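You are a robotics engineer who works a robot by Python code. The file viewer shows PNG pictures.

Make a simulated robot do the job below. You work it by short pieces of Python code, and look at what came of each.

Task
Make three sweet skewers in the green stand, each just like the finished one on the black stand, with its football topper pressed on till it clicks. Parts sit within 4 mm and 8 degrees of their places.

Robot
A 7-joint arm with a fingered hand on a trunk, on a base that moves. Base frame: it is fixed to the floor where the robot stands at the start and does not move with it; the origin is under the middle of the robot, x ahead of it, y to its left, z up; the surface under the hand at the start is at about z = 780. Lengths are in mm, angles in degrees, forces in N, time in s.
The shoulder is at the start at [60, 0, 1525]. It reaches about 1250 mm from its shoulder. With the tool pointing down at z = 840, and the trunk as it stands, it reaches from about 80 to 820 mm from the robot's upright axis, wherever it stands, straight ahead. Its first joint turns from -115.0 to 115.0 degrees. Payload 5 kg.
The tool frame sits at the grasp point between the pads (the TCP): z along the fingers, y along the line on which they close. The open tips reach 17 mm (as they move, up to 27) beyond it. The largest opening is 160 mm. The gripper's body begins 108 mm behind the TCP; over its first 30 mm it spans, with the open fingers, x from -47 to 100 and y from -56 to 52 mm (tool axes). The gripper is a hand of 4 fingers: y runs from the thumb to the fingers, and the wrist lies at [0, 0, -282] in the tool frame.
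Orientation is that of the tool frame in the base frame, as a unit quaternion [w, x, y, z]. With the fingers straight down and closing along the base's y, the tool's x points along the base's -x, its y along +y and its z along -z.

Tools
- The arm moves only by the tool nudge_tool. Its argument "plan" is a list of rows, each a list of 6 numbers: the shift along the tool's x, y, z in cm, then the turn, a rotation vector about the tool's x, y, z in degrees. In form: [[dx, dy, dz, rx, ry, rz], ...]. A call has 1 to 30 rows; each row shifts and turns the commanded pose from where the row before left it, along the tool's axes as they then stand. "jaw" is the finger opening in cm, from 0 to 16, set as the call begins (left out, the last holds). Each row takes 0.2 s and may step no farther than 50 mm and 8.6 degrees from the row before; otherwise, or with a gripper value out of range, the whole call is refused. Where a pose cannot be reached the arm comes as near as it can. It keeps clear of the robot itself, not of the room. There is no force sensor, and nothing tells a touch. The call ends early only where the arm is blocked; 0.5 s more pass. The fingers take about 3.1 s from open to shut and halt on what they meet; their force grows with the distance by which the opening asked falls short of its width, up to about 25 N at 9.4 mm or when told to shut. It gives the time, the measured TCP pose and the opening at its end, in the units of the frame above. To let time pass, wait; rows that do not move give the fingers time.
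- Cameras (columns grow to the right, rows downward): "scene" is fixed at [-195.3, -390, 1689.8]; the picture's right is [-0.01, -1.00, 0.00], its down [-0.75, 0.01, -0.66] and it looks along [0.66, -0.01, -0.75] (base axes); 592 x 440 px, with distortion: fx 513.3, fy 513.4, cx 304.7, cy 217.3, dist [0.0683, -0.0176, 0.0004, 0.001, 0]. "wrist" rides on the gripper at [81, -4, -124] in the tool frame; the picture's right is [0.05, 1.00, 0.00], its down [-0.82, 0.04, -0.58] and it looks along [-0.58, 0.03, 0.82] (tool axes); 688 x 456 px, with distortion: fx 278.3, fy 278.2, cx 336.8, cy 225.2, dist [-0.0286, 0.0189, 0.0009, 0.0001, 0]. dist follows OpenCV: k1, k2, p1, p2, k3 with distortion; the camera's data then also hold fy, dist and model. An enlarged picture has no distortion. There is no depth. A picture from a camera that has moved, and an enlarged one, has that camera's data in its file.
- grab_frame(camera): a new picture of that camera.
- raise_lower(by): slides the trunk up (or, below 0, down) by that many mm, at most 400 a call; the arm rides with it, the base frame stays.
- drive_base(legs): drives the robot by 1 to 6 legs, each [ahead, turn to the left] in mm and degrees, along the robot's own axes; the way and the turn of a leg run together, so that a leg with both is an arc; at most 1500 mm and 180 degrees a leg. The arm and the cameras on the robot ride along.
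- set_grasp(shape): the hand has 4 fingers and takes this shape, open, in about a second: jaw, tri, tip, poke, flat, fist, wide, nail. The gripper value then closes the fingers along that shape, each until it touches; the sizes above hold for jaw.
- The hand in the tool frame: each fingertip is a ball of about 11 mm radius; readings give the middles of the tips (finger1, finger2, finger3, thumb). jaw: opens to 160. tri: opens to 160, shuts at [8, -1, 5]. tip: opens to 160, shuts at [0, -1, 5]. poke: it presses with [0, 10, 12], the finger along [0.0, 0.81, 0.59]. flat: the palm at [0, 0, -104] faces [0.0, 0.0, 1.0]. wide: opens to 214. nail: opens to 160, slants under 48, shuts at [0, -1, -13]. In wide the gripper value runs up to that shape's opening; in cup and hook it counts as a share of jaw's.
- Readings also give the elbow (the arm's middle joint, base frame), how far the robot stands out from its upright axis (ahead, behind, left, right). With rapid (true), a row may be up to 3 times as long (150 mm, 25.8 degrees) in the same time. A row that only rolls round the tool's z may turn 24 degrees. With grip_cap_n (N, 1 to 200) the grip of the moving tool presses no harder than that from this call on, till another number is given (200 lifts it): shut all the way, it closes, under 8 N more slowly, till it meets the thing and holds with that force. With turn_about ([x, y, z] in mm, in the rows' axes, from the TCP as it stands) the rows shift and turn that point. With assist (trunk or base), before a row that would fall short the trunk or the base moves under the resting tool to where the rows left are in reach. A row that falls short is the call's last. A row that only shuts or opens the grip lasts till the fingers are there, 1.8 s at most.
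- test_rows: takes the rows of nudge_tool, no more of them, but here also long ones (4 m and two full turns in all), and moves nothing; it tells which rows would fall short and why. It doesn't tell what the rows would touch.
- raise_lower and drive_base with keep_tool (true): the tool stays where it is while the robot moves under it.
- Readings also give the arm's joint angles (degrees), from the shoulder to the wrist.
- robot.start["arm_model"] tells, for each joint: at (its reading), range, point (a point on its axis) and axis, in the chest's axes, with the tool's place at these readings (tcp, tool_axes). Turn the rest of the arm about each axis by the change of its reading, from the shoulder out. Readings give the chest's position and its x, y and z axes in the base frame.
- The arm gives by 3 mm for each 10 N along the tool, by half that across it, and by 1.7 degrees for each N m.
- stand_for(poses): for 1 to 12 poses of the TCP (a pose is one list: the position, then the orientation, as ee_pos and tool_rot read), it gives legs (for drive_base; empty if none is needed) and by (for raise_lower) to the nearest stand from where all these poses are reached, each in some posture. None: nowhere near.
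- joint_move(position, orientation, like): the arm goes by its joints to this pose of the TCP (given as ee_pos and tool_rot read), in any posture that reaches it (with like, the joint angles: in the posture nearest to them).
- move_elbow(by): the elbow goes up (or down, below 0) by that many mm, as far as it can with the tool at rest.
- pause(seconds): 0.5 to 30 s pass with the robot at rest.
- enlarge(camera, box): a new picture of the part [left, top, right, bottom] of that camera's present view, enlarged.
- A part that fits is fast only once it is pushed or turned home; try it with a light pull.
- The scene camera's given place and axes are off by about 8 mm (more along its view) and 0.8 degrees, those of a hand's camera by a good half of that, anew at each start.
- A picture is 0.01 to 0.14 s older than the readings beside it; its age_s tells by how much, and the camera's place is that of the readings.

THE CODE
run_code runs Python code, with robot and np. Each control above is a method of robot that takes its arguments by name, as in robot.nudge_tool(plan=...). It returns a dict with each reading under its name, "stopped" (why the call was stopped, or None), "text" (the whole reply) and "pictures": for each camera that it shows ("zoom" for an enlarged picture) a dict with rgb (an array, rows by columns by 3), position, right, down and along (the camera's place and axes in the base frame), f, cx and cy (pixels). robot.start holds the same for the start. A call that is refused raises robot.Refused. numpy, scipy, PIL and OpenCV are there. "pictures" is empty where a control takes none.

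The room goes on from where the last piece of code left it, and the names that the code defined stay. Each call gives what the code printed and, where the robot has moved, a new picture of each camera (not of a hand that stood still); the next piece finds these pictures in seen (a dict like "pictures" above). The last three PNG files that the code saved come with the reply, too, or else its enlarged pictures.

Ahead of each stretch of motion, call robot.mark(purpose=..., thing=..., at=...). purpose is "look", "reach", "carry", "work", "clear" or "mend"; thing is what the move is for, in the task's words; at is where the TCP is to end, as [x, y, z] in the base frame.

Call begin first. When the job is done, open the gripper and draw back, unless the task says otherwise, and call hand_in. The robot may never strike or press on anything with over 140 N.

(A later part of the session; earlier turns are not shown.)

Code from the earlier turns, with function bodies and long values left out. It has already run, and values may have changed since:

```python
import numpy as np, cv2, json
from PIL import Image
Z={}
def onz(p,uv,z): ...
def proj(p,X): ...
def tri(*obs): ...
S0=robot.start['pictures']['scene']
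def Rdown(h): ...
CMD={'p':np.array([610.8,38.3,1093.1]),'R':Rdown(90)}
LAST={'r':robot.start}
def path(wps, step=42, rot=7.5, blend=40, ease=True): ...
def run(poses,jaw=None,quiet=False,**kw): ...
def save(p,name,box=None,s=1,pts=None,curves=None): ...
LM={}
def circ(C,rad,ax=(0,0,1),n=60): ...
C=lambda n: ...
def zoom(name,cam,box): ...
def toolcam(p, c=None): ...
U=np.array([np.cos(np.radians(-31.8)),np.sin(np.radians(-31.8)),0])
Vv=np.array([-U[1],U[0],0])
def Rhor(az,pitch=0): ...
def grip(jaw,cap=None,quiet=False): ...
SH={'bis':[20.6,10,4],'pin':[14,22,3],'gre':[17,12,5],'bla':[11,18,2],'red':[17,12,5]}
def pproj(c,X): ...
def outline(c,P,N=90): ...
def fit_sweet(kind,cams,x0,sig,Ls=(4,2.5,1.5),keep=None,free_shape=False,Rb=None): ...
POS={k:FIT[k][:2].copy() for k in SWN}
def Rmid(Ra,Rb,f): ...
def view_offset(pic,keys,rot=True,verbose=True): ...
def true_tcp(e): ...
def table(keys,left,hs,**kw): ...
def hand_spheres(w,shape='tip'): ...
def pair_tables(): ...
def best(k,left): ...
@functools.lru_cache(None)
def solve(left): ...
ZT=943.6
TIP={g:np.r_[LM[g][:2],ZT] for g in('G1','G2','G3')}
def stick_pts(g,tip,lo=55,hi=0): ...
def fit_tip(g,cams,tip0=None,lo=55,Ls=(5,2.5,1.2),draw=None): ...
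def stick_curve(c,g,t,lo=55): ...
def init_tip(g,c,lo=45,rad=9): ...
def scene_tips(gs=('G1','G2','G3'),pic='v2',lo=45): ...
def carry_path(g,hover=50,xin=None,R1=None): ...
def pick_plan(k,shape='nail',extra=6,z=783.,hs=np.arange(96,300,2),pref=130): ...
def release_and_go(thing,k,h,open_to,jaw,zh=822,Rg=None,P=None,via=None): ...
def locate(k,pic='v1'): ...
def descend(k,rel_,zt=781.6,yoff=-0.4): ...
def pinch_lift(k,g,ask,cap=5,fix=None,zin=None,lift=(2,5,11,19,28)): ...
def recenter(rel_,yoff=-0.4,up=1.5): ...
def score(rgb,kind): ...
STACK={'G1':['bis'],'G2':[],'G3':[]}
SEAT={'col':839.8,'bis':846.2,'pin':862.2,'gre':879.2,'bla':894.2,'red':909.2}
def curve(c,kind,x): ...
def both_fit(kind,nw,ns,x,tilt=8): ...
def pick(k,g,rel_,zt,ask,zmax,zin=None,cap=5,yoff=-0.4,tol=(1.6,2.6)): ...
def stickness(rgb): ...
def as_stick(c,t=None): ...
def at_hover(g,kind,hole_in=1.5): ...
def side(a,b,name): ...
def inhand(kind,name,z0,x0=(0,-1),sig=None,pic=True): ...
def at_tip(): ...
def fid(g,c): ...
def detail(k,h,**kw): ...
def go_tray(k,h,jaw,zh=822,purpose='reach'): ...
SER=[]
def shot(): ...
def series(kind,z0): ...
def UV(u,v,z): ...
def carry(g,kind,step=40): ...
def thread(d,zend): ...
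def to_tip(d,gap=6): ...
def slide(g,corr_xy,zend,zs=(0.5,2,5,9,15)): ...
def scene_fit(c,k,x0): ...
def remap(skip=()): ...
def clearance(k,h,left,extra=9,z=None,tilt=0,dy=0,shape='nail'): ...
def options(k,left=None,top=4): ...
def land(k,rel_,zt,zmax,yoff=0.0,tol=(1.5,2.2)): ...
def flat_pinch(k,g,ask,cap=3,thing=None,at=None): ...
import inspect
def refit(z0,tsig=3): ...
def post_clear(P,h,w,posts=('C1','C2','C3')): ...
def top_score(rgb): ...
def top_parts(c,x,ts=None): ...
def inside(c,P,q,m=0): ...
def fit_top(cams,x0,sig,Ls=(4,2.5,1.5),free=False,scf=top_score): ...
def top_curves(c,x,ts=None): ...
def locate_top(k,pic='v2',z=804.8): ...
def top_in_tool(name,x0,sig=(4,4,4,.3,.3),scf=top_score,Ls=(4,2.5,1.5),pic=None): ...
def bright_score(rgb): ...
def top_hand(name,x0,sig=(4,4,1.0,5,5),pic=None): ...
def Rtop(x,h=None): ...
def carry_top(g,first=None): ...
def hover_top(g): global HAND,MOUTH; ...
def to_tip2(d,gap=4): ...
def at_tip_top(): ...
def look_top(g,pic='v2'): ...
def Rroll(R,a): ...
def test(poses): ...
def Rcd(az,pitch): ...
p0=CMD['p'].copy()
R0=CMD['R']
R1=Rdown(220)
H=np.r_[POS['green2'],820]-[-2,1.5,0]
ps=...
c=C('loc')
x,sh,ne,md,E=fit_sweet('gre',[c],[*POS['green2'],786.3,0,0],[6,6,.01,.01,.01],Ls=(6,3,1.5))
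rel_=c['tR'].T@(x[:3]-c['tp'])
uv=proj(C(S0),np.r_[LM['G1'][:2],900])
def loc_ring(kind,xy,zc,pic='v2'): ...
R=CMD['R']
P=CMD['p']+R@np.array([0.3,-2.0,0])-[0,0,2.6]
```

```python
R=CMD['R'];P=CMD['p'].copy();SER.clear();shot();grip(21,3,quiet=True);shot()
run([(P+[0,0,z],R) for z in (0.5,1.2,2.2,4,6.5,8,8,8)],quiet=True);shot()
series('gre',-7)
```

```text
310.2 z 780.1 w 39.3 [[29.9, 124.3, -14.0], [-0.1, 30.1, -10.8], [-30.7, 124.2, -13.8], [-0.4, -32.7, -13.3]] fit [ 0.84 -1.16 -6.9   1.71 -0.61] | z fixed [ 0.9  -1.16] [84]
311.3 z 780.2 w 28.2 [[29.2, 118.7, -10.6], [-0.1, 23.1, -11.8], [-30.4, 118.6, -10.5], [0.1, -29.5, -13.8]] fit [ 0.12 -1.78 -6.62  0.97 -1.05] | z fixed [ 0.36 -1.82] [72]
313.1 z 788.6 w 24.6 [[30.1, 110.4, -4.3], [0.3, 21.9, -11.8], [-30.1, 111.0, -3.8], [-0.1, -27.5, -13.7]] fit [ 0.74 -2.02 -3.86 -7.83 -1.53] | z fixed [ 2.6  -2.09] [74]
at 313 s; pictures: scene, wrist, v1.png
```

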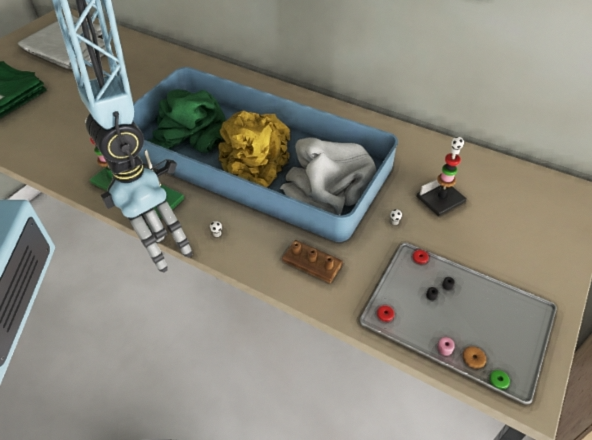

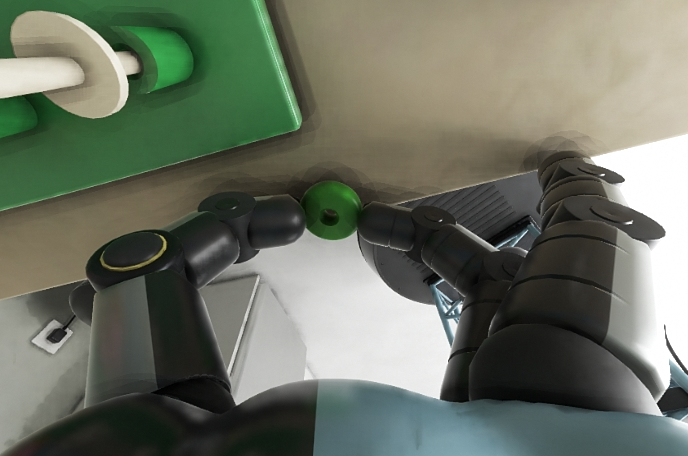

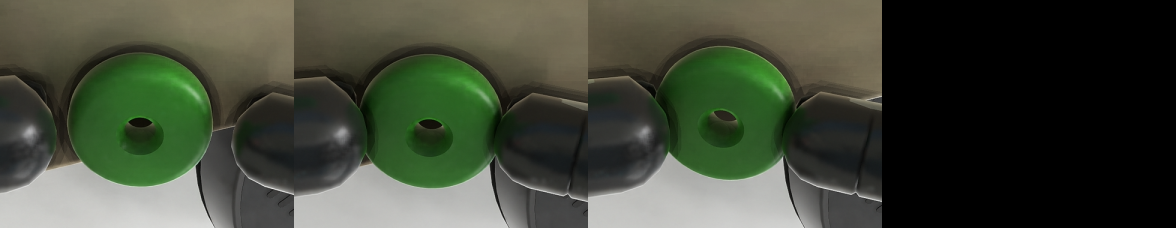

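```python
HAND=fit_sweet('gre',[toolcam(SER[-1][1])],[0,-1,-4,-5,0],(4,4,1.5,5,4),Ls=(5,2.5,1.5))[0];print(HAND)
R0=CMD['R'];R1=Rdown(228)
POST=np.r_[LM['C1'][:2],821.]
H=POST+[0,0,34]-R1@np.r_[HAND[:2],0]-[-1.5,-0.5,0]
robot.mark(purpose='mend',thing='green ring',at=[*POST[:2].tolist(),824])
ps=path([(UV(520,236,812),R0),(UV(538,160,842),Rmid(R0,R1,.3)),(UV(600,10,855),R1),(H,R1)],step=30,rot=7,blend=40)
r=run(ps+[ps[-1]]*2)
zoom('hw','wrist',[235,85,435,265]);cw=C('hw');x=inhand('gre','hw',HAND[2],x0=HAND[:2],sig=(4,4,.5,6,6),pic=None)
save(cw,'v1',curves=[curve(toolcam(Z['hw']),'gre',x)]+[pproj(cw,circ(np.r_[LM[k][:2],821],rr)) for k in('C1','C2') for rr in (9,5.5)],s=1.4)
```

```text
[ 0.72 -2.   -3.83 -7.72 -1.58]
t 316.4 pos [ 494.7 -387.1  853.7] err [-1.44  0.76 -1.3 ] roterr [-0.11  0.04  0.53] w 24.6 stop None
   tips [[30.1, 110.4, -4.3], [0.3, 21.9, -11.8], [-30.1, 111.0, -3.8], [-0.1, -27.5, -13.7]] j [36.7, 64.7, -5.7, 106.8, 30.8, 9.9, 61.9] chest z 1409.0
in hand [  1.07  -2.09  -4.06 -10.07  -1.78] [78] 0.05
at 316 s; pictures: scene, wrist, v1.png
```

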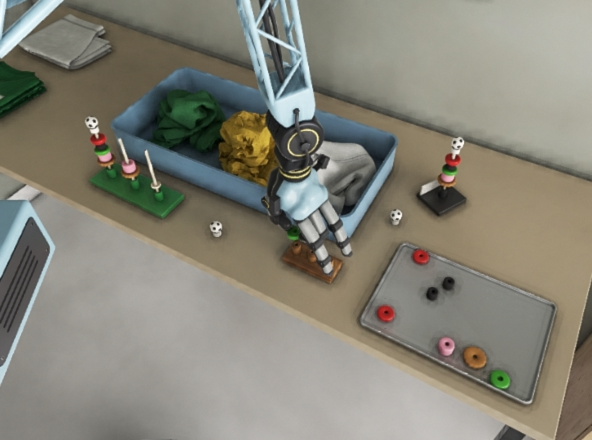

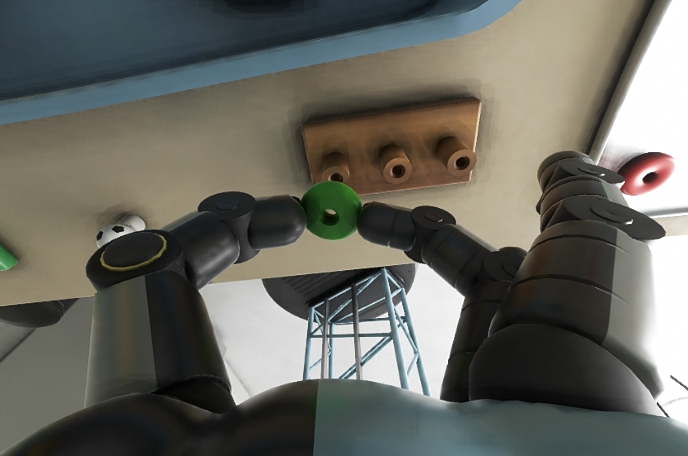

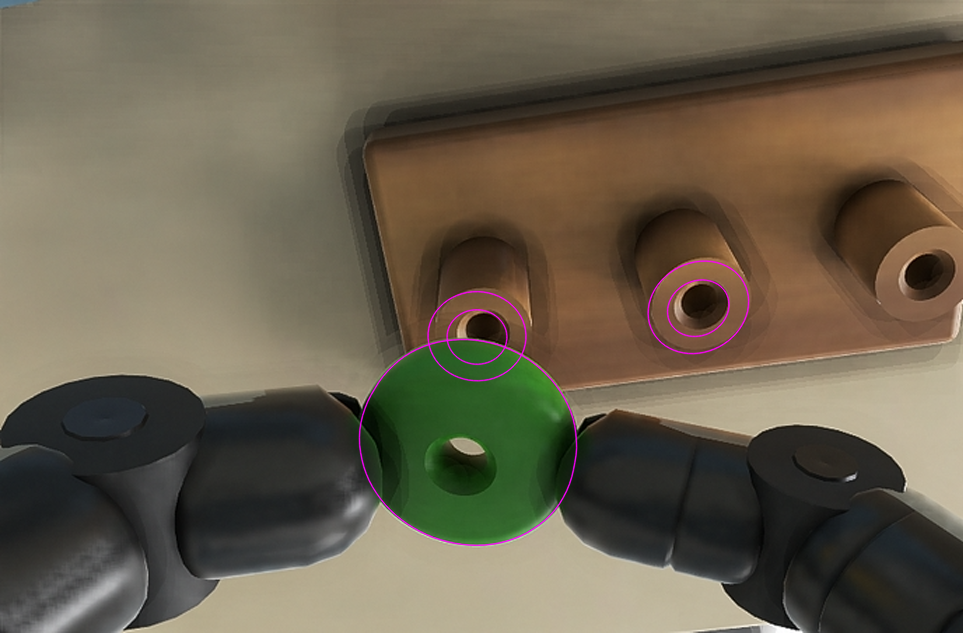

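```python
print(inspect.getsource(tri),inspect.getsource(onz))
ch=C('hold');u=lambda a,b:((a+.5)/1.4-.5,(b+.5)/1.4-.5)
print(tri([(ch,u(395,206)),(cw,u(702,304.5))]),onz(ch,u(268,150),821),onz(cw,u(484,332),821),onz(cw,u(702,304.5),821),onz(ch,u(395,206),821))
```

```text
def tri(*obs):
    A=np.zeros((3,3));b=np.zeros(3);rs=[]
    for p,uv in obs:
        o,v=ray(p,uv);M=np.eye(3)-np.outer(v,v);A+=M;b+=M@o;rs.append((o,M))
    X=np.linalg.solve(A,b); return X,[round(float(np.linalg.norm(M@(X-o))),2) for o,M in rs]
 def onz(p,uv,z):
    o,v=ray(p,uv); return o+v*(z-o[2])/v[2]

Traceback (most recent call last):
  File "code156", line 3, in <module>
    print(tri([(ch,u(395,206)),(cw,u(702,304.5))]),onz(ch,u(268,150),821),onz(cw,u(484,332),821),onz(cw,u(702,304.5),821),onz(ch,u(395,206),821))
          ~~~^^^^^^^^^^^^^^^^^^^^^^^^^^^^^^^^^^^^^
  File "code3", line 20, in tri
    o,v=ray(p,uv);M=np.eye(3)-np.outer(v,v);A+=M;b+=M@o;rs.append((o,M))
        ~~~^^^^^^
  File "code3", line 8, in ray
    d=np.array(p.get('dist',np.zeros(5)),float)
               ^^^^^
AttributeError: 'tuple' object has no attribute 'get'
at 316 s; pictures: none, as the robot has not moved
```

```python
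print(tri((ch,u(395,206)),(cw,u(702,304.5))),onz(ch,u(268,150),821),onz(cw,u(484,332),821),onz(cw,u(702,304.5),821),onz(ch,u(395,206),821))
print(cw['tp']+cw['tR']@x[:3])
```

```text
(array([ 476.  , -422.7 ,  820.43]), [0.42, 0.42]) [ 495.54 -387.73  821.  ] [ 496.44 -389.05  821.  ] [ 476.25 -423.17  821.  ] [ 475.61 -422.26  821.  ]
[ 496.98 -386.32  857.75]
at 316 s; pictures: none, as the robot has not moved
```

```python
POST=np.array([496.0,-388.3,820.4]);POST2=np.array([476.0,-422.7,820.4]);HAND=x
Xw=cw['tp']+cw['tR']@x[:3];d=np.r_[POST[:2]-Xw[:2],827.6-Xw[2]];R=CMD['R'];p0=CMD['p'].copy()
r=run([(p0+d*[min(1,f*2),min(1,f*2),f],R) for f in (0.2,0.5,0.76,0.92,1,1,1)])
def post_view():
    zoom('hw','wrist',[255,105,495,285]);cw=C('hw');x=inhand('gre','hw',HAND[2],x0=HAND[:2],sig=(4,4,.5,6,6),pic=None);Xw=cw['tp']+cw['tR']@x[:3];print('ring',Xw,'off post',Xw[:2]-POST[:2])
    save(cw,'v1',curves=[curve(toolcam(Z['hw']),'gre',x)]+[pproj(cw,circ(p,rr)) for p in(POST,POST2) for rr in (9,5.5)]+[pproj(cw,circ(POST-[0,0,28],9))],s=1.4)
    uv=proj(C(S0),POST);zoom('hs','scene',[uv[0]-30,uv[1]-25,uv[0]+30,uv[1]+25]);cs=C('hs');save(cs,'v2',curves=[pproj(cs,circ(POST,9)),curve(cs,'gre',np.r_[Xw,0,0])])
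post_view()
```

```text
t 317.9 pos [ 496.1 -388.8  824.5] err [ 0.94  1.03 -0.35] roterr [-0.17  0.19  0.53] w 24.6 stop None
   tips [[30.1, 110.4, -4.3], [0.3, 21.9, -11.8], [-30.1, 111.0, -3.8], [-0.1, -27.5, -13.7]] j [37.4, 68.0, -5.0, 104.4, 31.0, 8.7, 61.5] chest z 1409.0
in hand [  1.28  -2.12  -4.45 -10.07  -0.74] [80] 0.06
ring [ 498.21 -388.11  828.94] off post [2.21 0.19]
at 318 s; pictures: scene, wrist, v1.png, v2.png
```

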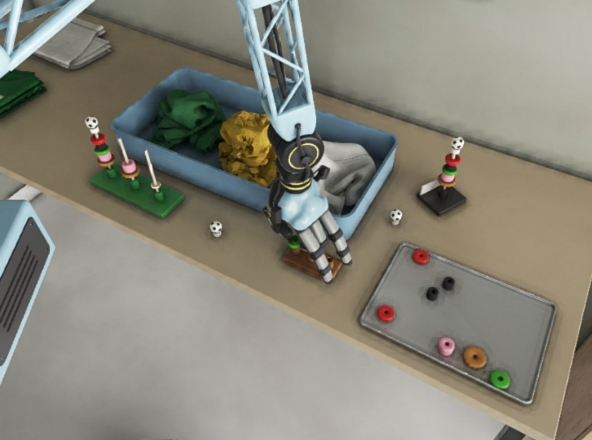

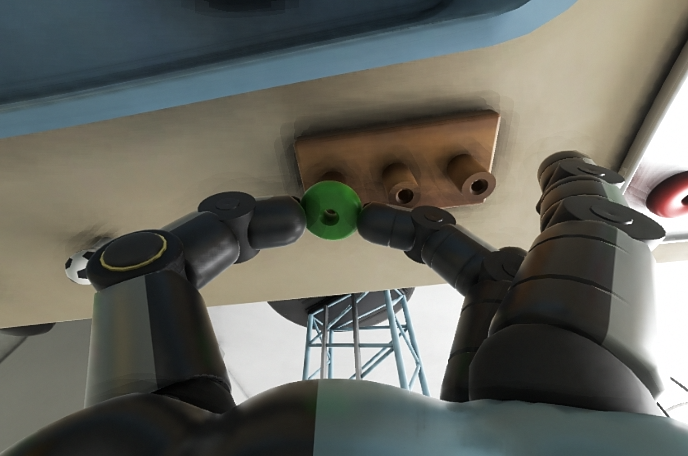

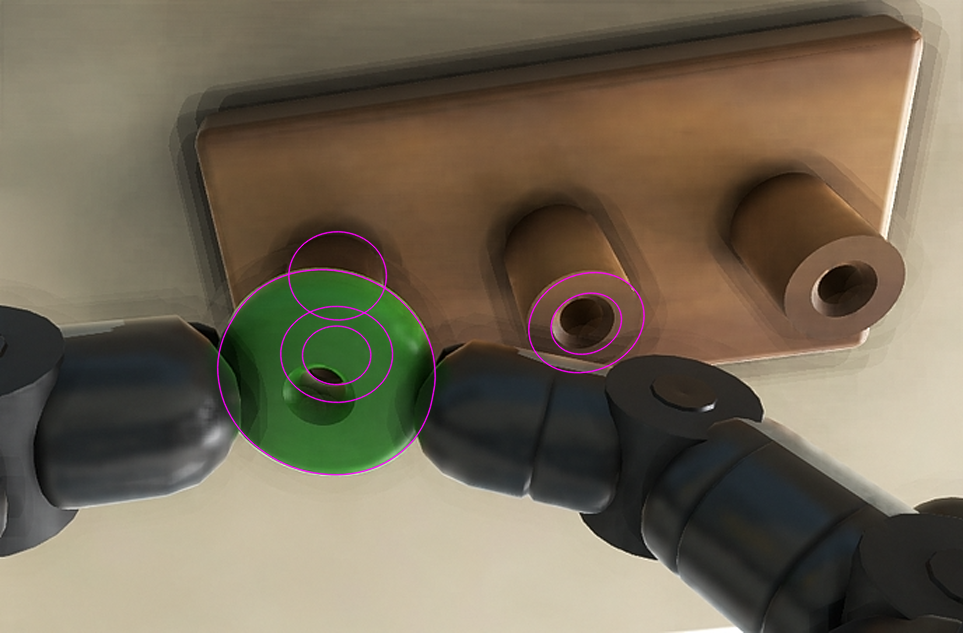

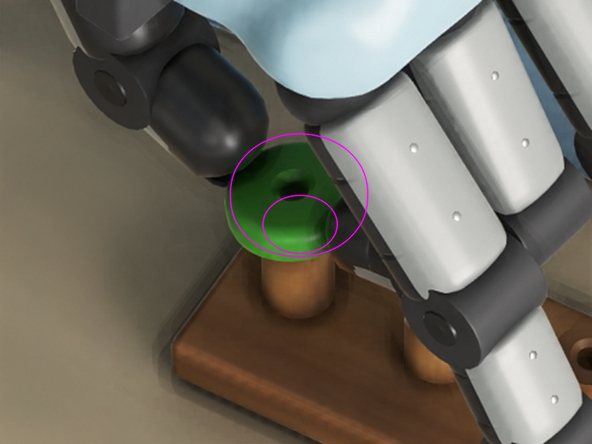

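```python
R0=CMD['R'];p0=CMD['p']+[-0.8,-0.5,-1.3]
run([(p0,R0)]*2,quiet=True)
grip(39,quiet=True)
RS=Rhor(-65,-10);PG=np.r_[POST[:2],826.1]-RS@np.array([1.2,-1.0,-5.5]);print(PG)
PRE=PG-RS[:,2]*38+[0,0,4]
ps=path([(p0+[0,0,30],R0),(PG-RS[:,2]*55+[0,0,42],Rmid(R0,RS,.6)),(PRE,RS)],step=30,rot=7.5,blend=25)
print(len(ps),test(ps)[:200])
robot.mark(purpose='mend',thing='green ring',at=PG.tolist())
r=run(ps+[ps[-1]]*2)
def side_view(x0=None,pic=True):
    zoom('sw','wrist',[235,85,435,285]);uv=proj(C(S0),POST);zoom('ss','scene',[uv[0]-30,uv[1]-25,uv[0]+30,uv[1]+25]);cw,cs=C('sw'),C('ss')
    x0=np.r_[POST[:2],826.1,0,0] if x0 is None else x0
    xs,sh,ne,md,E=fit_sweet('gre',[cs],x0,[3,3,.01,3,3],Ls=(4,2.5,1.5));print('scene',xs,ne,round(md,2))
    xw,sh,ne,md,E=fit_sweet('gre',[cw],x0,[4,4,.01,3,3],Ls=(6,3,1.5));print('wrist',xw,ne,round(md,2),'in tool',cw['tR'].T@(xw[:3]-cw['tp']))
    xz,sh,ne,md,E=fit_sweet('gre',[cw],xw,[4,4,3,3,3],Ls=(2.5,1.5));print('wrist by size',xz,ne,round(md,2),'in tool',cw['tR'].T@(xz[:3]-cw['tp']))
    if pic: save(cw,'v1',curves=[curve(cw,'gre',xw),pproj(cw,circ(POST2,9))],s=1.3);save(cs,'v2',curves=[curve(cs,'gre',xs),pproj(cs,circ(POST,9))])
    return xs,xw,xz
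xs,xw,xz=side_view()
```

```text
[ 497.29 -393.44  823.96]
14 every row is in reach
fingertips at the last pose, as now bent (base frame): [[366.0, -404.0, 866.0], [448.0, -361.0, 837.0], [360.0, -395.0, 807.0], [503.0, -333.0, 837.0]]
t 323.4 pos [ 480.2 -360.2  835.5] err [-1.28 -0.67  0.94] roterr [-0.15 -0.13  0.57] w 38.1 stop None
   tips [[29.8, 123.8, -15.0], [0.3, 30.7, -12.7], [-30.1, 125.0, -14.8], [0.2, -32.4, -13.7]] j [35.9, 97.8, 10.4, 110.7, 30.1, -110.1, 94.9] chest z 1410.1
scene [ 494.3  -388.94  826.1    -0.02   -4.27] [90] 0.18
wrist [ 494.56 -389.89  826.1    -0.78   -0.59] [90] 0.14 in tool [-3.64 -0.02 34.16]
wrist by size [ 492.99 -386.82  828.7     1.87   -0.19] [90] 0.05 in tool [-1.66  0.06 30.32]
at 323 s; pictures: scene, wrist, v1.png, v2.png
```

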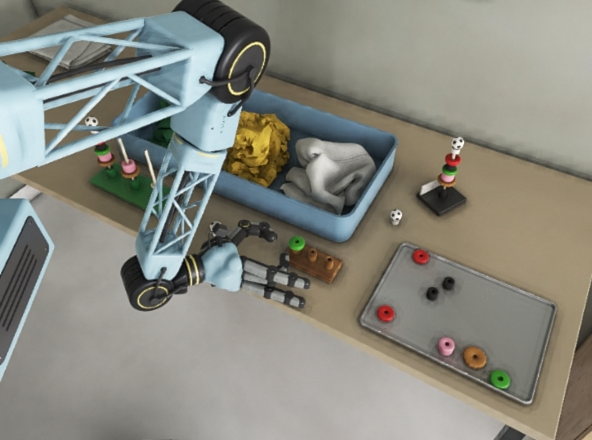

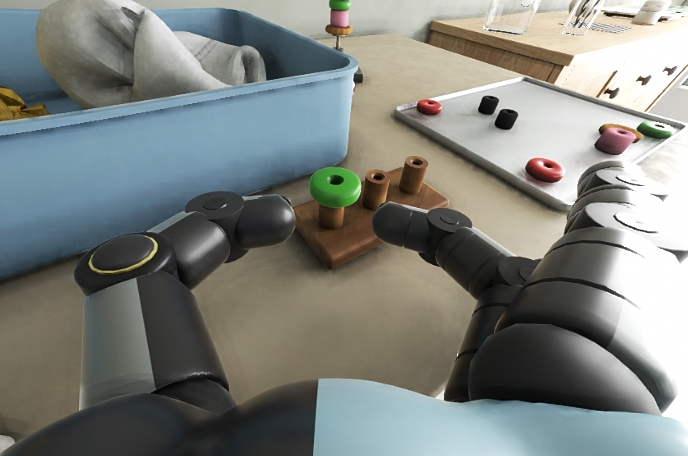

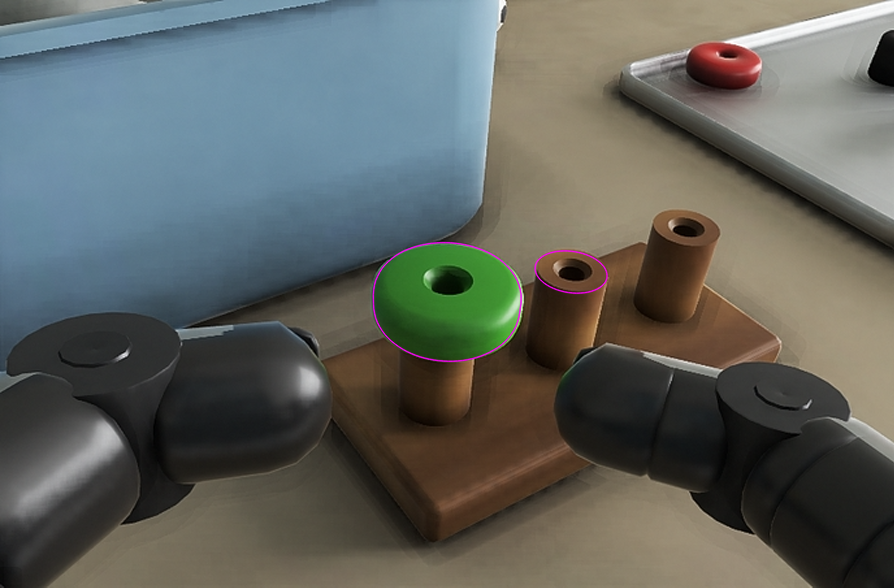

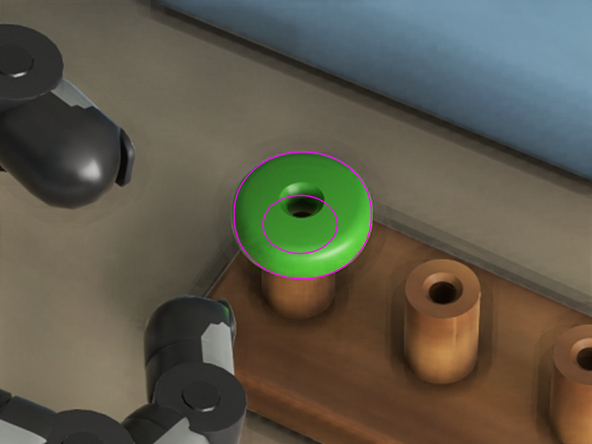

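```python
cw,cs=C('sw'),C('ss')
for cams in ([cs],[cw],[cs,cw]): print(fit_sweet('gre',cams,[494.4,-389.4,826.2,0,0],[3,3,.01 if len(cams)==1 else 1,1,1],Ls=(2.5,1.5),free_shape=True)[:4])
RING=np.array([494.4,-389.3,826.3])
relr=cw['tR'].T@(RING-cw['tp']);print(relr)
R=CMD['R'];p0=CMD['p'].copy();d=R@(relr-np.array([1.2,-1.0,-5.5]));print(d)
dz=R@np.array([0,0,(R.T@d)[2]]);dl=d-dz
ps=[(p0+dl*min(1,f*1.8)+dz*f,R) for f in (0.2,0.5,0.76,0.92,1,1,1)];print(test(ps)[:100])
r=run(ps)
xs,xw,xz=side_view(np.r_[RING,0,0])
```

```text
(array([ 494.25, -388.9 ,  826.2 ,   -0.08,    0.16]), array([16.84, 12.43,  4.38]), [90], 0.05025242564052683)
(array([ 494.37, -389.86,  826.2 ,    0.64,   -0.46]), array([16.95, 12.03,  4.6 ]), [90], 0.058718631930114555)
(array([ 493.85, -388.96,  826.88,    1.06,   -0.85]), array([16.85, 11.94,  4.43]), [90, 90], 0.07629169839778478)
[-3.54 -0.14 33.53]
[ 15.12 -34.46 -11.45]
every row is in reach
fingertips at the last pose, as now bent (base frame): [[380.0, -438.0, 855.0]
t 324.8 pos [ 495.9 -393.1  824.2] err [-0.7   0.88  1.09] roterr [-0.15 -0.13  0.57] w 38.1 stop None
   tips [[29.8, 123.8, -15.0], [0.3, 30.7, -12.7], [-30.1, 125.0, -14.8], [0.2, -32.4, -13.7]] j [34.0, 97.2, 6.8, 107.0, 31.3, -104.3, 96.5] chest z 1410.4
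scene [ 494.22 -388.98  826.3     0.98   -3.84] [90] 0.23
wrist [ 494.87 -389.52  826.3    -1.35   -0.76] [90] 0.1 in tool [ 1.58 -0.72 -3.96]
wrist by size [ 494.24 -388.18  827.71    0.34   -0.08] [90] 0.06 in tool [ 2.71 -0.73 -5.67]
at 325 s; pictures: scene, wrist, v1.png, v2.png
```

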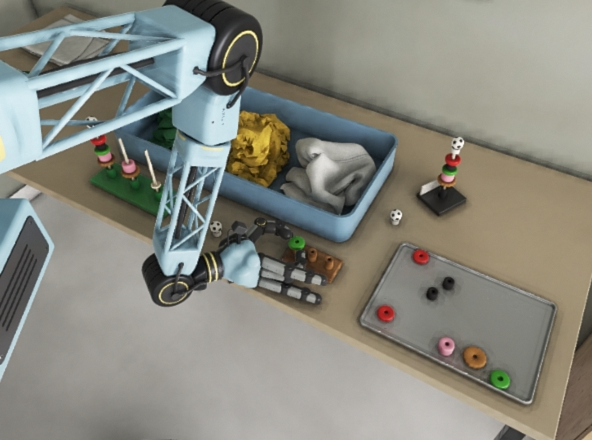

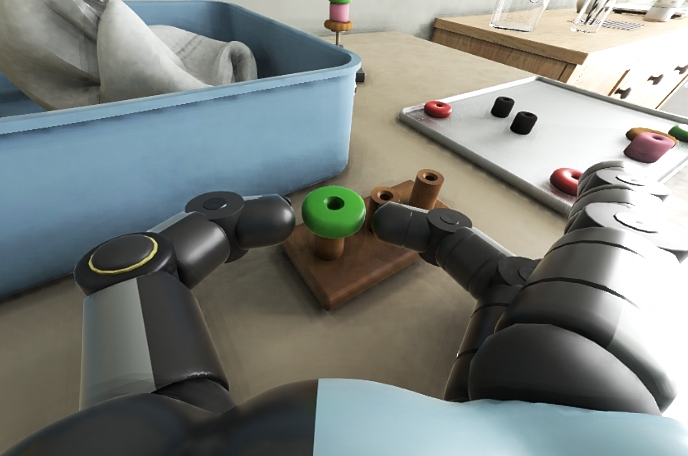

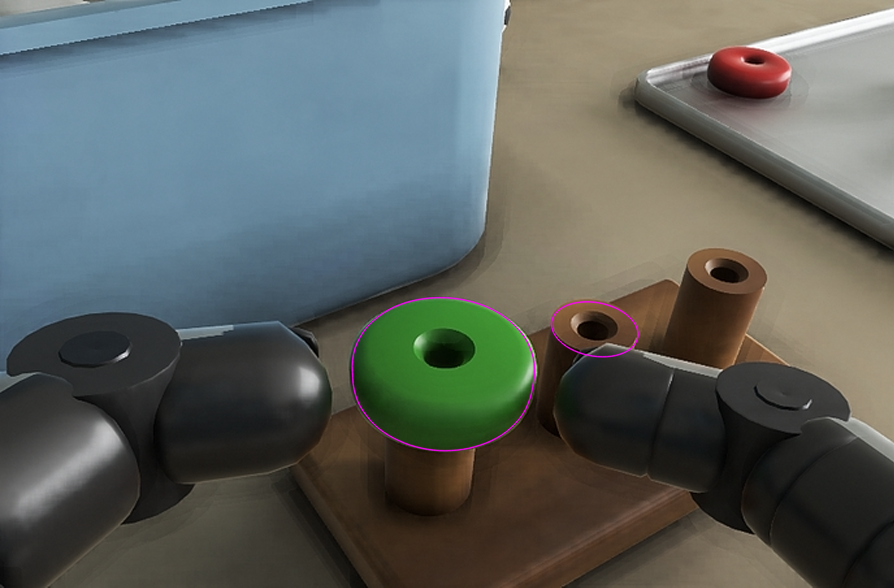

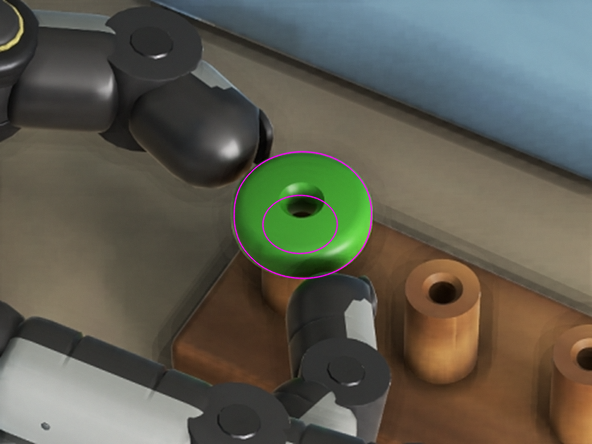

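```python
SH['gre']=[16.87,12.1,4.5];SH['red']=[16.87,12.1,4.5]
xs,xw,xz=side_view(np.r_[RING,0,0],pic=False)
cw,cs=C('sw'),C('ss');tp,tR=cw['tp'],cw['tR'];ft=np.array(LAST['r']['fingertips'])
print('scene ring in tool',tR.T@(xs[:3]-tp))
save(cs,'v2',curves=[curve(cs,'gre',xs)]+[pproj(cs,circ(tp+tR@ft[i],rr,tp+tR@ft[i]-cs['position'])) for i,rr in((1,11),(3,13))],s=1.6)
save(cw,'v1',curves=[curve(cw,'gre',xz)]+[pproj(cw,circ(tp+tR@ft[i],rr,tp+tR@ft[i]-cw['position'])) for i,rr in((1,11),(3,13))],s=1.3)
```

```text
scene [ 494.3  -388.89  826.3     0.78   -0.39] [90] 0.07
wrist [ 494.91 -389.63  826.3     0.46    0.04] [90] 0.04 in tool [ 1.6  -0.7  -3.85]
wrist by size [ 495.11 -390.07  825.86   -0.04   -0.19] [90] 0.05 in tool [ 1.24 -0.69 -3.3 ]
scene ring in tool [ 1.44 -0.48 -4.77]
at 325 s; pictures: v2.png, v1.png
```

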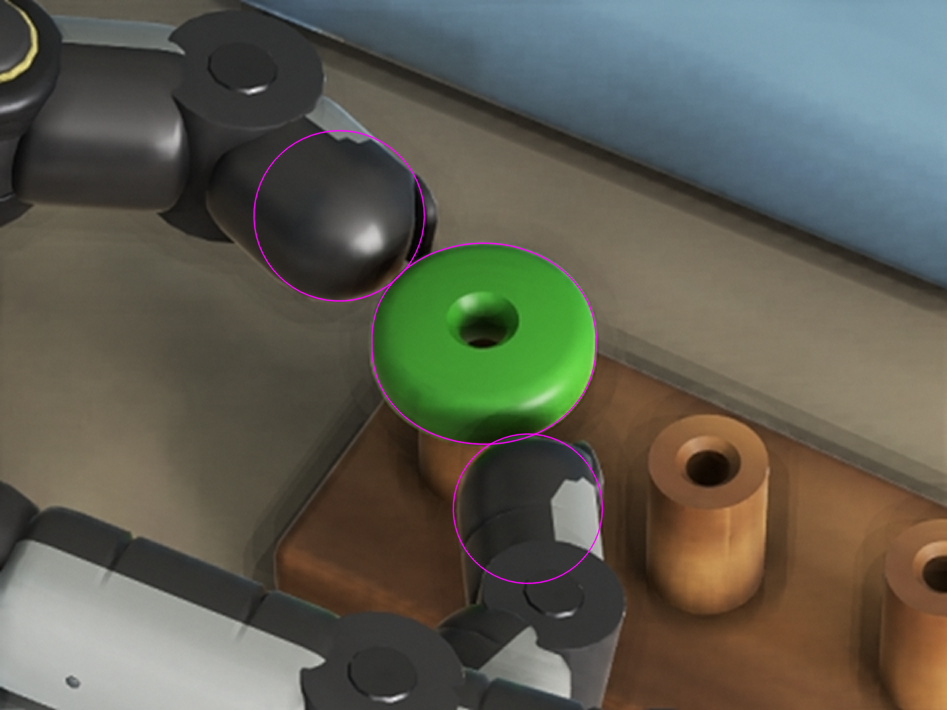

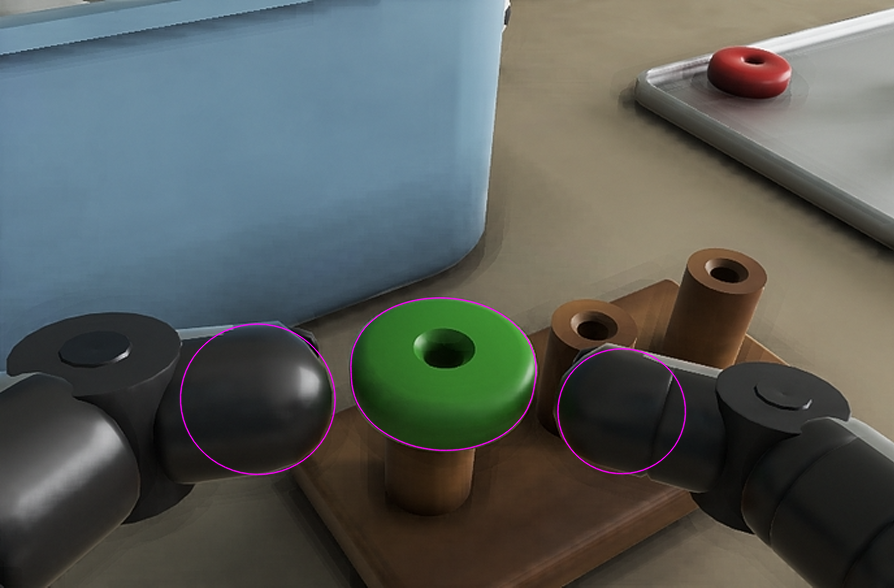

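```python
R=CMD['R'];P=CMD['p']+R@np.array([0.1,0.3,1.3])
run([(P,R)]*2,quiet=True);SER.clear();shot()
grip(21,3,quiet=True);run([(P,R)]*3,quiet=True);shot()
run([(P+[0,0,z],R) for z in (0.7,2,4.5,8,10,10)],quiet=True);shot()
for r_,p in SER:
    tc=toolcam(p);x,sh,ne,md,E=fit_sweet('gre',[tc],[1.3,-1,-5,0,-80],(4,4,3,8,8),Ls=(5,2.5,1.5));print(r_['t'],r_['gripper_width'],r_['fingertips'][1],r_['fingertips'][3],x,ne,round(md,2))
ims=[cv2.resize(p['rgb'][20:440,60:630].astype(np.uint8),None,fx=.7,fy=.7) for r_,p in SER];Image.fromarray(np.hstack(ims)).save('v1.png')
uv=proj(C(S0),POST);zoom('ss','scene',[uv[0]-30,uv[1]-30,uv[0]+30,uv[1]+20]);save(Z['ss'],'v2',s=1.4)
```

```text
325.3 38.1 [0.3, 30.7, -12.7] [0.2, -32.4, -13.7] [  1.23  -1.07  -4.53   0.05 -79.92] [90] 0.04
327.4 26.3 [0.0, 21.9, -12.0] [0.1, -29.1, -13.1] [  0.99  -1.75  -4.17   0.19 -79.81] [87] 0.07
328.9 26.3 [0.0, 21.9, -12.0] [0.1, -29.1, -13.1] [  0.93  -1.78  -4.22  -0.4  -79.84] [85] 0.07
at 329 s; pictures: scene, wrist, v1.png, v2.png
```

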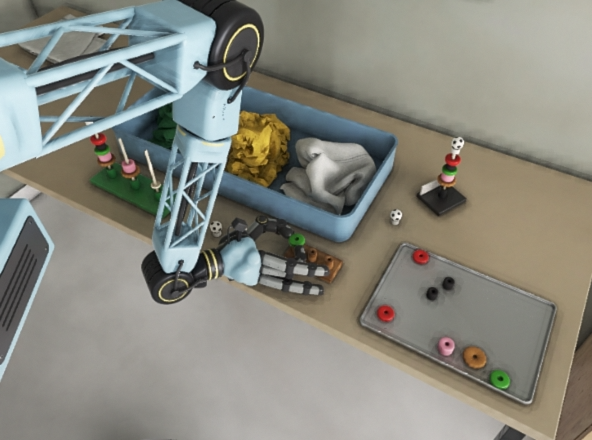

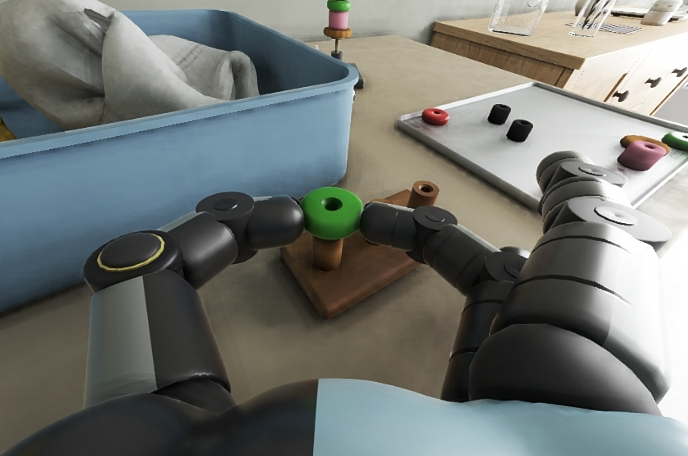

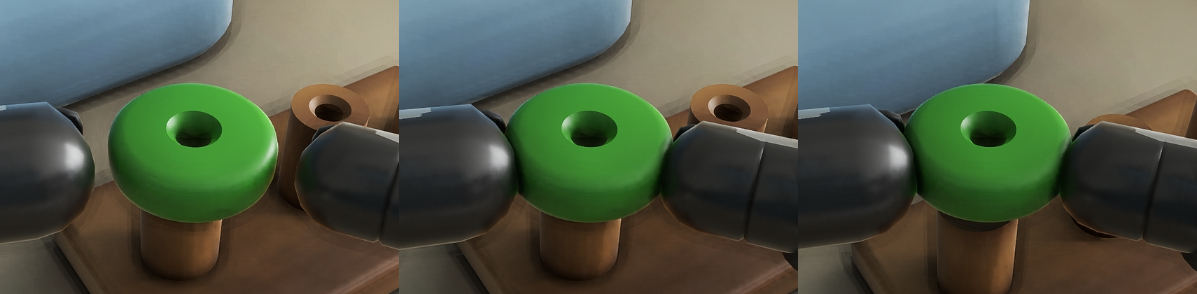

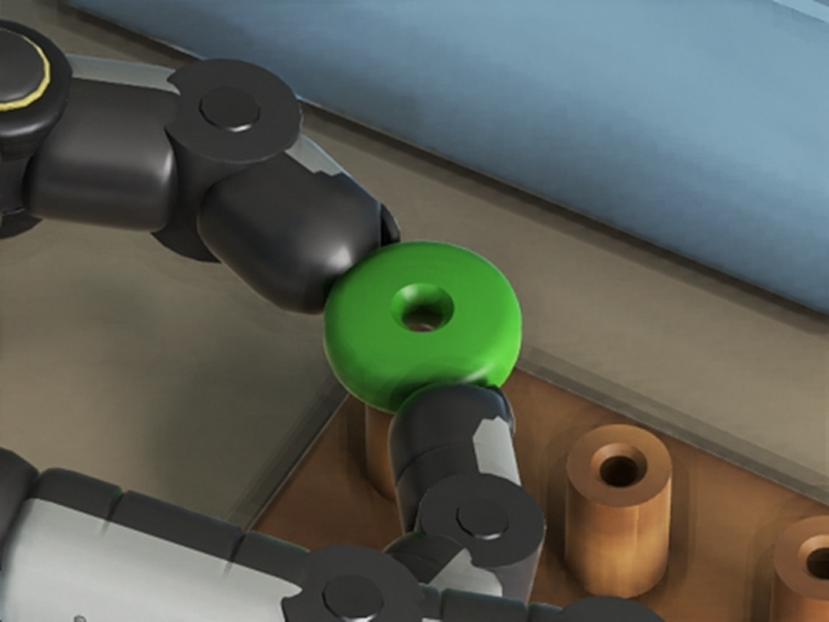

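```python
HS=np.array([0.93,-1.78,-4.22,-0.4,-79.84])
def flip_path(g,az,pitch,zh=28):
    R1=Rcd(az,pitch);H=TIP[g]+[0,0,zh]-R1@HS[:3];vg=LM[g]@Vv
    Rf=lambda f:Rroll(Rhor(-65+(az+65)*min(1,f*1.1),-10+(pitch+10)*f),-180*f)
    wps=[(UV(608,-55,878),Rf(.08)),(UV(582,20,935),Rf(.33)),(UV(565,130,985),Rf(.62)),(UV(558,vg-90,1000),Rf(.9)),(UV(558,vg+2,990),Rf(1)),(H,R1)]
    return path(wps,step=34,rot=8.3,blend=30)
for pitch in (10,6):
    ps=flip_path('G2',-30,pitch);print(pitch,len(ps),test(ps[::2]+[ps[-1],(ps[-1][0]-[0,0,45],ps[-1][1])])[:300])
print([np.round([p@U,p@Vv,p[2]]) for p,_ in ps])
```

```text
10 26 every row is in reach
fingertips at the last pose, as now bent (base frame): [[756.0, 98.0, 897.0], [701.0, 28.0, 925.0], [747.0, 103.0, 956.0], [674.0, -15.0, 925.0]]
6 26 every row is in reach
fingertips at the last pose, as now bent (base frame): [[754.0, 99.0, 897.0], [701.0, 28.0, 926.0], [748.0, 102.0, 957.0], [674.0, -15.0, 926.0]]
[array([625., -69., 845.]), array([613., -58., 868.]), array([606., -46., 883.]), array([601., -34., 894.]), array([596., -22., 903.]), array([592.,  -9., 913.]), array([588.,   4., 923.]), array([584.,  18., 932.]), array([580.,  33., 940.]), array([578.,  49., 948.]), array([575.,  65., 956.]), array([572.,  82., 963.]), array([570.,  98., 971.]), array([568., 115., 978.]), array([566., 132., 983.]), array([564., 155., 987.]), array([563., 178., 990.]), array([562., 202., 992.]), array([561., 225., 995.]), array([559., 248., 997.]), array([559., 272., 998.]), array([558., 302., 997.]), array([558., 335., 994.]), array([563., 366., 988.]), array([588., 371., 977.]), array([598., 371., 973.])]
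at 329 s; pictures: scene, wrist
```

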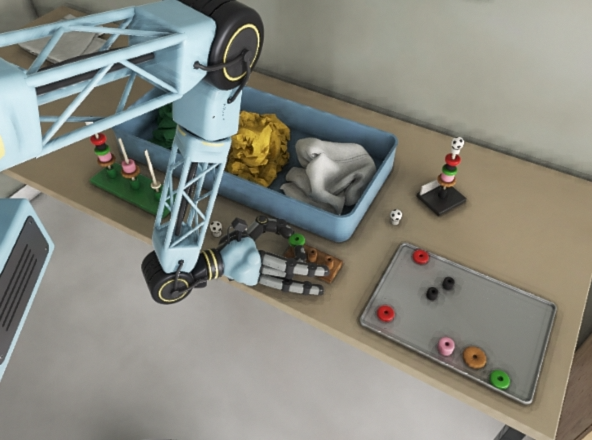

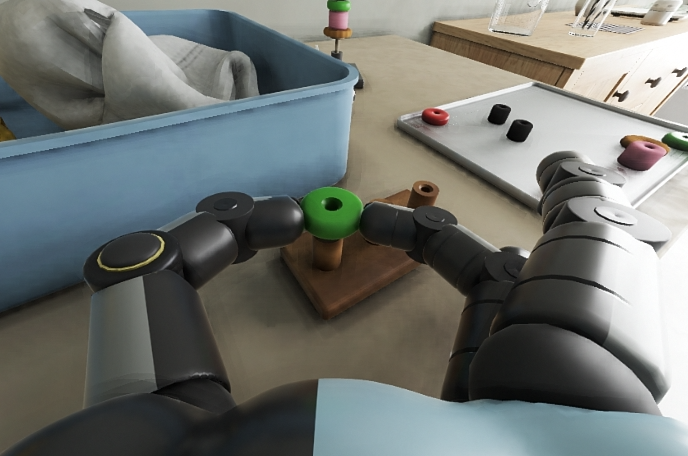

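```python
def hand_all(w,closed=True):
    S,n=hand_spheres(w,'nail');S=[s for s in S[:n]];lab=['fing']*(n//2)+['thumb']*(n-n//2)
    def chain(pts,l):
        for a,b in zip(pts[:-1],pts[1:]):
            for t in np.linspace(0,1,6): S.append(np.array(a,float)*(1-t)+np.array(b)*t);lab.append(l)
    for x in(-30,30): chain([(x,110.5,-4,11),(x,98,-27,12),(x,74,-60,13),(x,40,-105,14)] if closed else [(x,123,-14,11),(x,108,-35,12),(x,80,-65,13),(x,40,-105,14)],'idle')
    chain([(0,w/2+53,-56,13),(0,40,-105,14)],'fing');chain([(0,-w/2-60,-53,16),(0,-62,-95,18),(0,-30,-130,24)],'thumb')
    chain([(0,0,-150,55),(0,0,-200,45),(0,0,-282,52)],'body');chain([(40,-4,-160,10),(85,-4,-128,21)],'cam')
    return np.array(S),np.array(lab)
def obstacles(skip=()):
    O=[]
    for g in('G1','G2','G3'):
        def xy(z): return LM[g][:2]+(TIP[g][:2]-LM[g][:2])*(z-806)/(ZT-806)
        if g not in skip: O.append((g+'stick',xy(925),3,780,ZT))
        O.append((g+'col',xy(840),11,780,842))
        for k in STACK[g]:
            if k=='top': O+=[(g+'slv',xy(937),9,931,944),(g+'ball',xy(956),13,946,969)]
            else: O.append((g+k,xy(SEAT[k]),SH[k][0],SEAT[k]-SH[k][1]/2,SEAT[k]+SH[k][1]/2))
    for k in TOPS: O.append((k,LM[k][:2],13,780,818))
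    for k in('C1','C2','C3'):
        if k not in skip: O.append((k,LM[k][:2],9,780,820.4))
    O.append(('model',LM['MB'][:2],21,780,971))
    return O
TOPS=['B1','B3']
def world_clear(poses,w=27,closed=True,skip=(),top=4):
    S,lab=hand_all(w,closed);O=obstacles(skip);best={}
    for i,(p,R) in enumerate(poses):
        W=p+S[:,:3]@R.T;u_,v_=W@U,W@Vv;ds={}
        for n,xy,rr,z0,z1 in O:
            dr=np.linalg.norm(W[:,:2]-xy,axis=1)-rr;dz=np.maximum(W[:,2]-z1,z0-W[:,2]);ds[n]=np.hypot(np.maximum(dr,0),np.maximum(dz,0))+np.minimum(np.maximum(dr,dz),0)-S[:,3]
        ds['table']=np.hypot(np.maximum(497-u_,0),np.maximum(W[:,2]-780,0))-S[:,3]
        ds['bin']=np.sqrt(np.maximum(668-u_,0)**2+np.maximum(W[:,2]-870,0)**2+np.maximum(np.maximum(-135-v_,v_-490),0)**2)-S[:,3]
        for n,dd in ds.items():
            j=int(np.argmin(dd))
            if n not in best or dd[j]<best[n][0]: best[n]=(round(float(dd[j]),1),i,str(lab[j]))
    return sorted(best.items(),key=lambda t:t[1][0])[:top]
def dense(ps,n=3):
    out=[];p0,R0=CMD['p'],CMD['R']
    for p,R in ps:
        for f in np.arange(1,n+1)/n: out.append((p0+(p-p0)*f,Rmid(R0,R,f)))
        p0,R0=p,R
    return out
print(TIP,{g:TIP[g][:2]-LM[g][:2] for g in TIP})
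ps=flip_path('G2',-30,8);print(world_clear(dense(ps),skip=('C1',),top=6))
for az in(-36,-33,-30,-27,-24):
    R1=Rcd(az,8);dn=[(np.r_[TIP['G2'][:2],z]-R1@HS[:3],R1) for z in np.arange(972,927,-4)]
    print(az,world_clear(dn,skip=('G2',),top=3),'| open',world_clear(dn[-1:],w=34,closed=False,skip=('G2',),top=3))
```

```text
{'G1': array([738.84,  69.04, 943.6 ]), 'G2': array([699.78,   0.8 , 943.6 ]), 'G3': array([666.07, -62.63, 943.6 ])} {'G1': array([-0.93,  5.8 ]), 'G2': array([-0.5 ,  1.19]), 'G3': array([5.3 , 1.38])}
[('G1ball', (3.1, 77, 'idle')), ('G1slv', (6.8, 77, 'idle')), ('G1stick', (13.3, 77, 'idle')), ('bin', (14.4, 0, 'thumb')), ('G1red', (15.2, 77, 'idle')), ('C2', (17.3, 0, 'fing'))]
-36 [('G1red', (-4.0, 9, 'idle')), ('G1ball', (-0.1, 0, 'idle')), ('G1gre', (1.5, 11, 'idle'))] | open [('G1red', (2.0, 0, 'fing')), ('G1slv', (6.4, 0, 'fing')), ('G1gre', (10.7, 0, 'idle'))]
-33 [('G1red', (-1.9, 6, 'idle')), ('G1ball', (1.4, 0, 'idle')), ('G1gre', (3.5, 11, 'idle'))] | open [('G1red', (4.1, 0, 'fing')), ('G1slv', (8.4, 0, 'fing')), ('G3stick', (12.3, 0, 'thumb'))]
-30 [('G1red', (0.1, 9, 'idle')), ('G1ball', (3.0, 0, 'idle')), ('G1gre', (5.5, 11, 'idle'))] | open [('G1red', (5.9, 0, 'fing')), ('G3stick', (9.9, 0, 'thumb')), ('G1slv', (10.6, 0, 'fing'))]
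-27 [('G1red', (2.4, 9, 'idle')), ('G1ball', (4.9, 0, 'idle')), ('G1gre', (7.5, 11, 'idle'))] | open [('G3stick', (7.8, 0, 'thumb')), ('G1red', (7.9, 0, 'fing')), ('G1slv', (12.9, 0, 'fing'))]
-24 [('G1red', (4.7, 7, 'idle')), ('G1ball', (7.2, 0, 'idle')), ('G3stick', (7.9, 11, 'thumb'))] | open [('G3stick', (5.2, 0, 'thumb')), ('G1red', (10.1, 0, 'fing')), ('G1slv', (15.5, 0, 'fing'))]
at 329 s; pictures: none, as the robot has not moved
```

```python
ps=flip_path('G2',-24,8);print(len(ps),world_clear(dense(ps),skip=('C1',),top=3));t=test(ps+[(ps[-1][0]-[0,0,45],ps[-1][1])]);print(t[:100])
if t.startswith('every'):
    robot.mark(purpose='carry',thing='green ring',at=[*LM['G2'][:2].tolist(),930])
    r=run(ps+[ps[-1]]*2)
    zoom('hw','wrist',[215,60,455,290]);uv=proj(C(S0),np.r_[LM['G2'][:2],ZT]);zoom('hs','scene',[uv[0]-55,uv[1]-45,uv[0]+55,uv[1]+45])
    cw,cs=C('hw'),C('hs');tc=toolcam(Z['hw']);x,sh,ne,md,E=fit_sweet('gre',[tc],HS,(3,3,2,6,6),Ls=(4,2.5,1.5));print(x,ne,md)
    Xw=cw['tp']+cw['tR']@x[:3];print(Xw,TIP['G2'])
    save(cw,'v1',curves=[curve(tc,'gre',x)]+[stick_curve(cw,g,TIP[g],50) for g in TIP],s=1.4);save(cs,'v2',curves=[curve(cs,'gre',np.r_[Xw,0,0])]+[stick_curve(cs,g,TIP[g],40) for g in TIP],s=1.5)
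```

```text
26 [('G1ball', (7.3, 77, 'idle')), ('G1slv', (11.4, 77, 'idle')), ('bin', (14.4, 0, 'thumb'))]
every row is in reach
fingertips at the last pose, as now bent (base frame): [[745.0, 104.0, 897.0],
t 334.6 pos [704.1   4.  975.1] err [-0.1   3.22  1.99] roterr [-0.03 -0.19  0.44] w 26.4 stop None
   tips [[30.7, 110.3, -3.5], [0.0, 21.9, -12.0], [-30.1, 109.9, -4.0], [0.1, -29.1, -13.1]] j [-42.9, 92.6, -21.5, 109.8, 64.8, -87.7, -60.9] chest z 1407.9
[ -0.08  -2.03  -2.34   0.35 -78.4 ] [89] 0.06909055208008638
[701.03   2.96 974.65] [699.78   0.8  943.6 ]
at 335 s; pictures: scene, wrist, v1.png, v2.png
```

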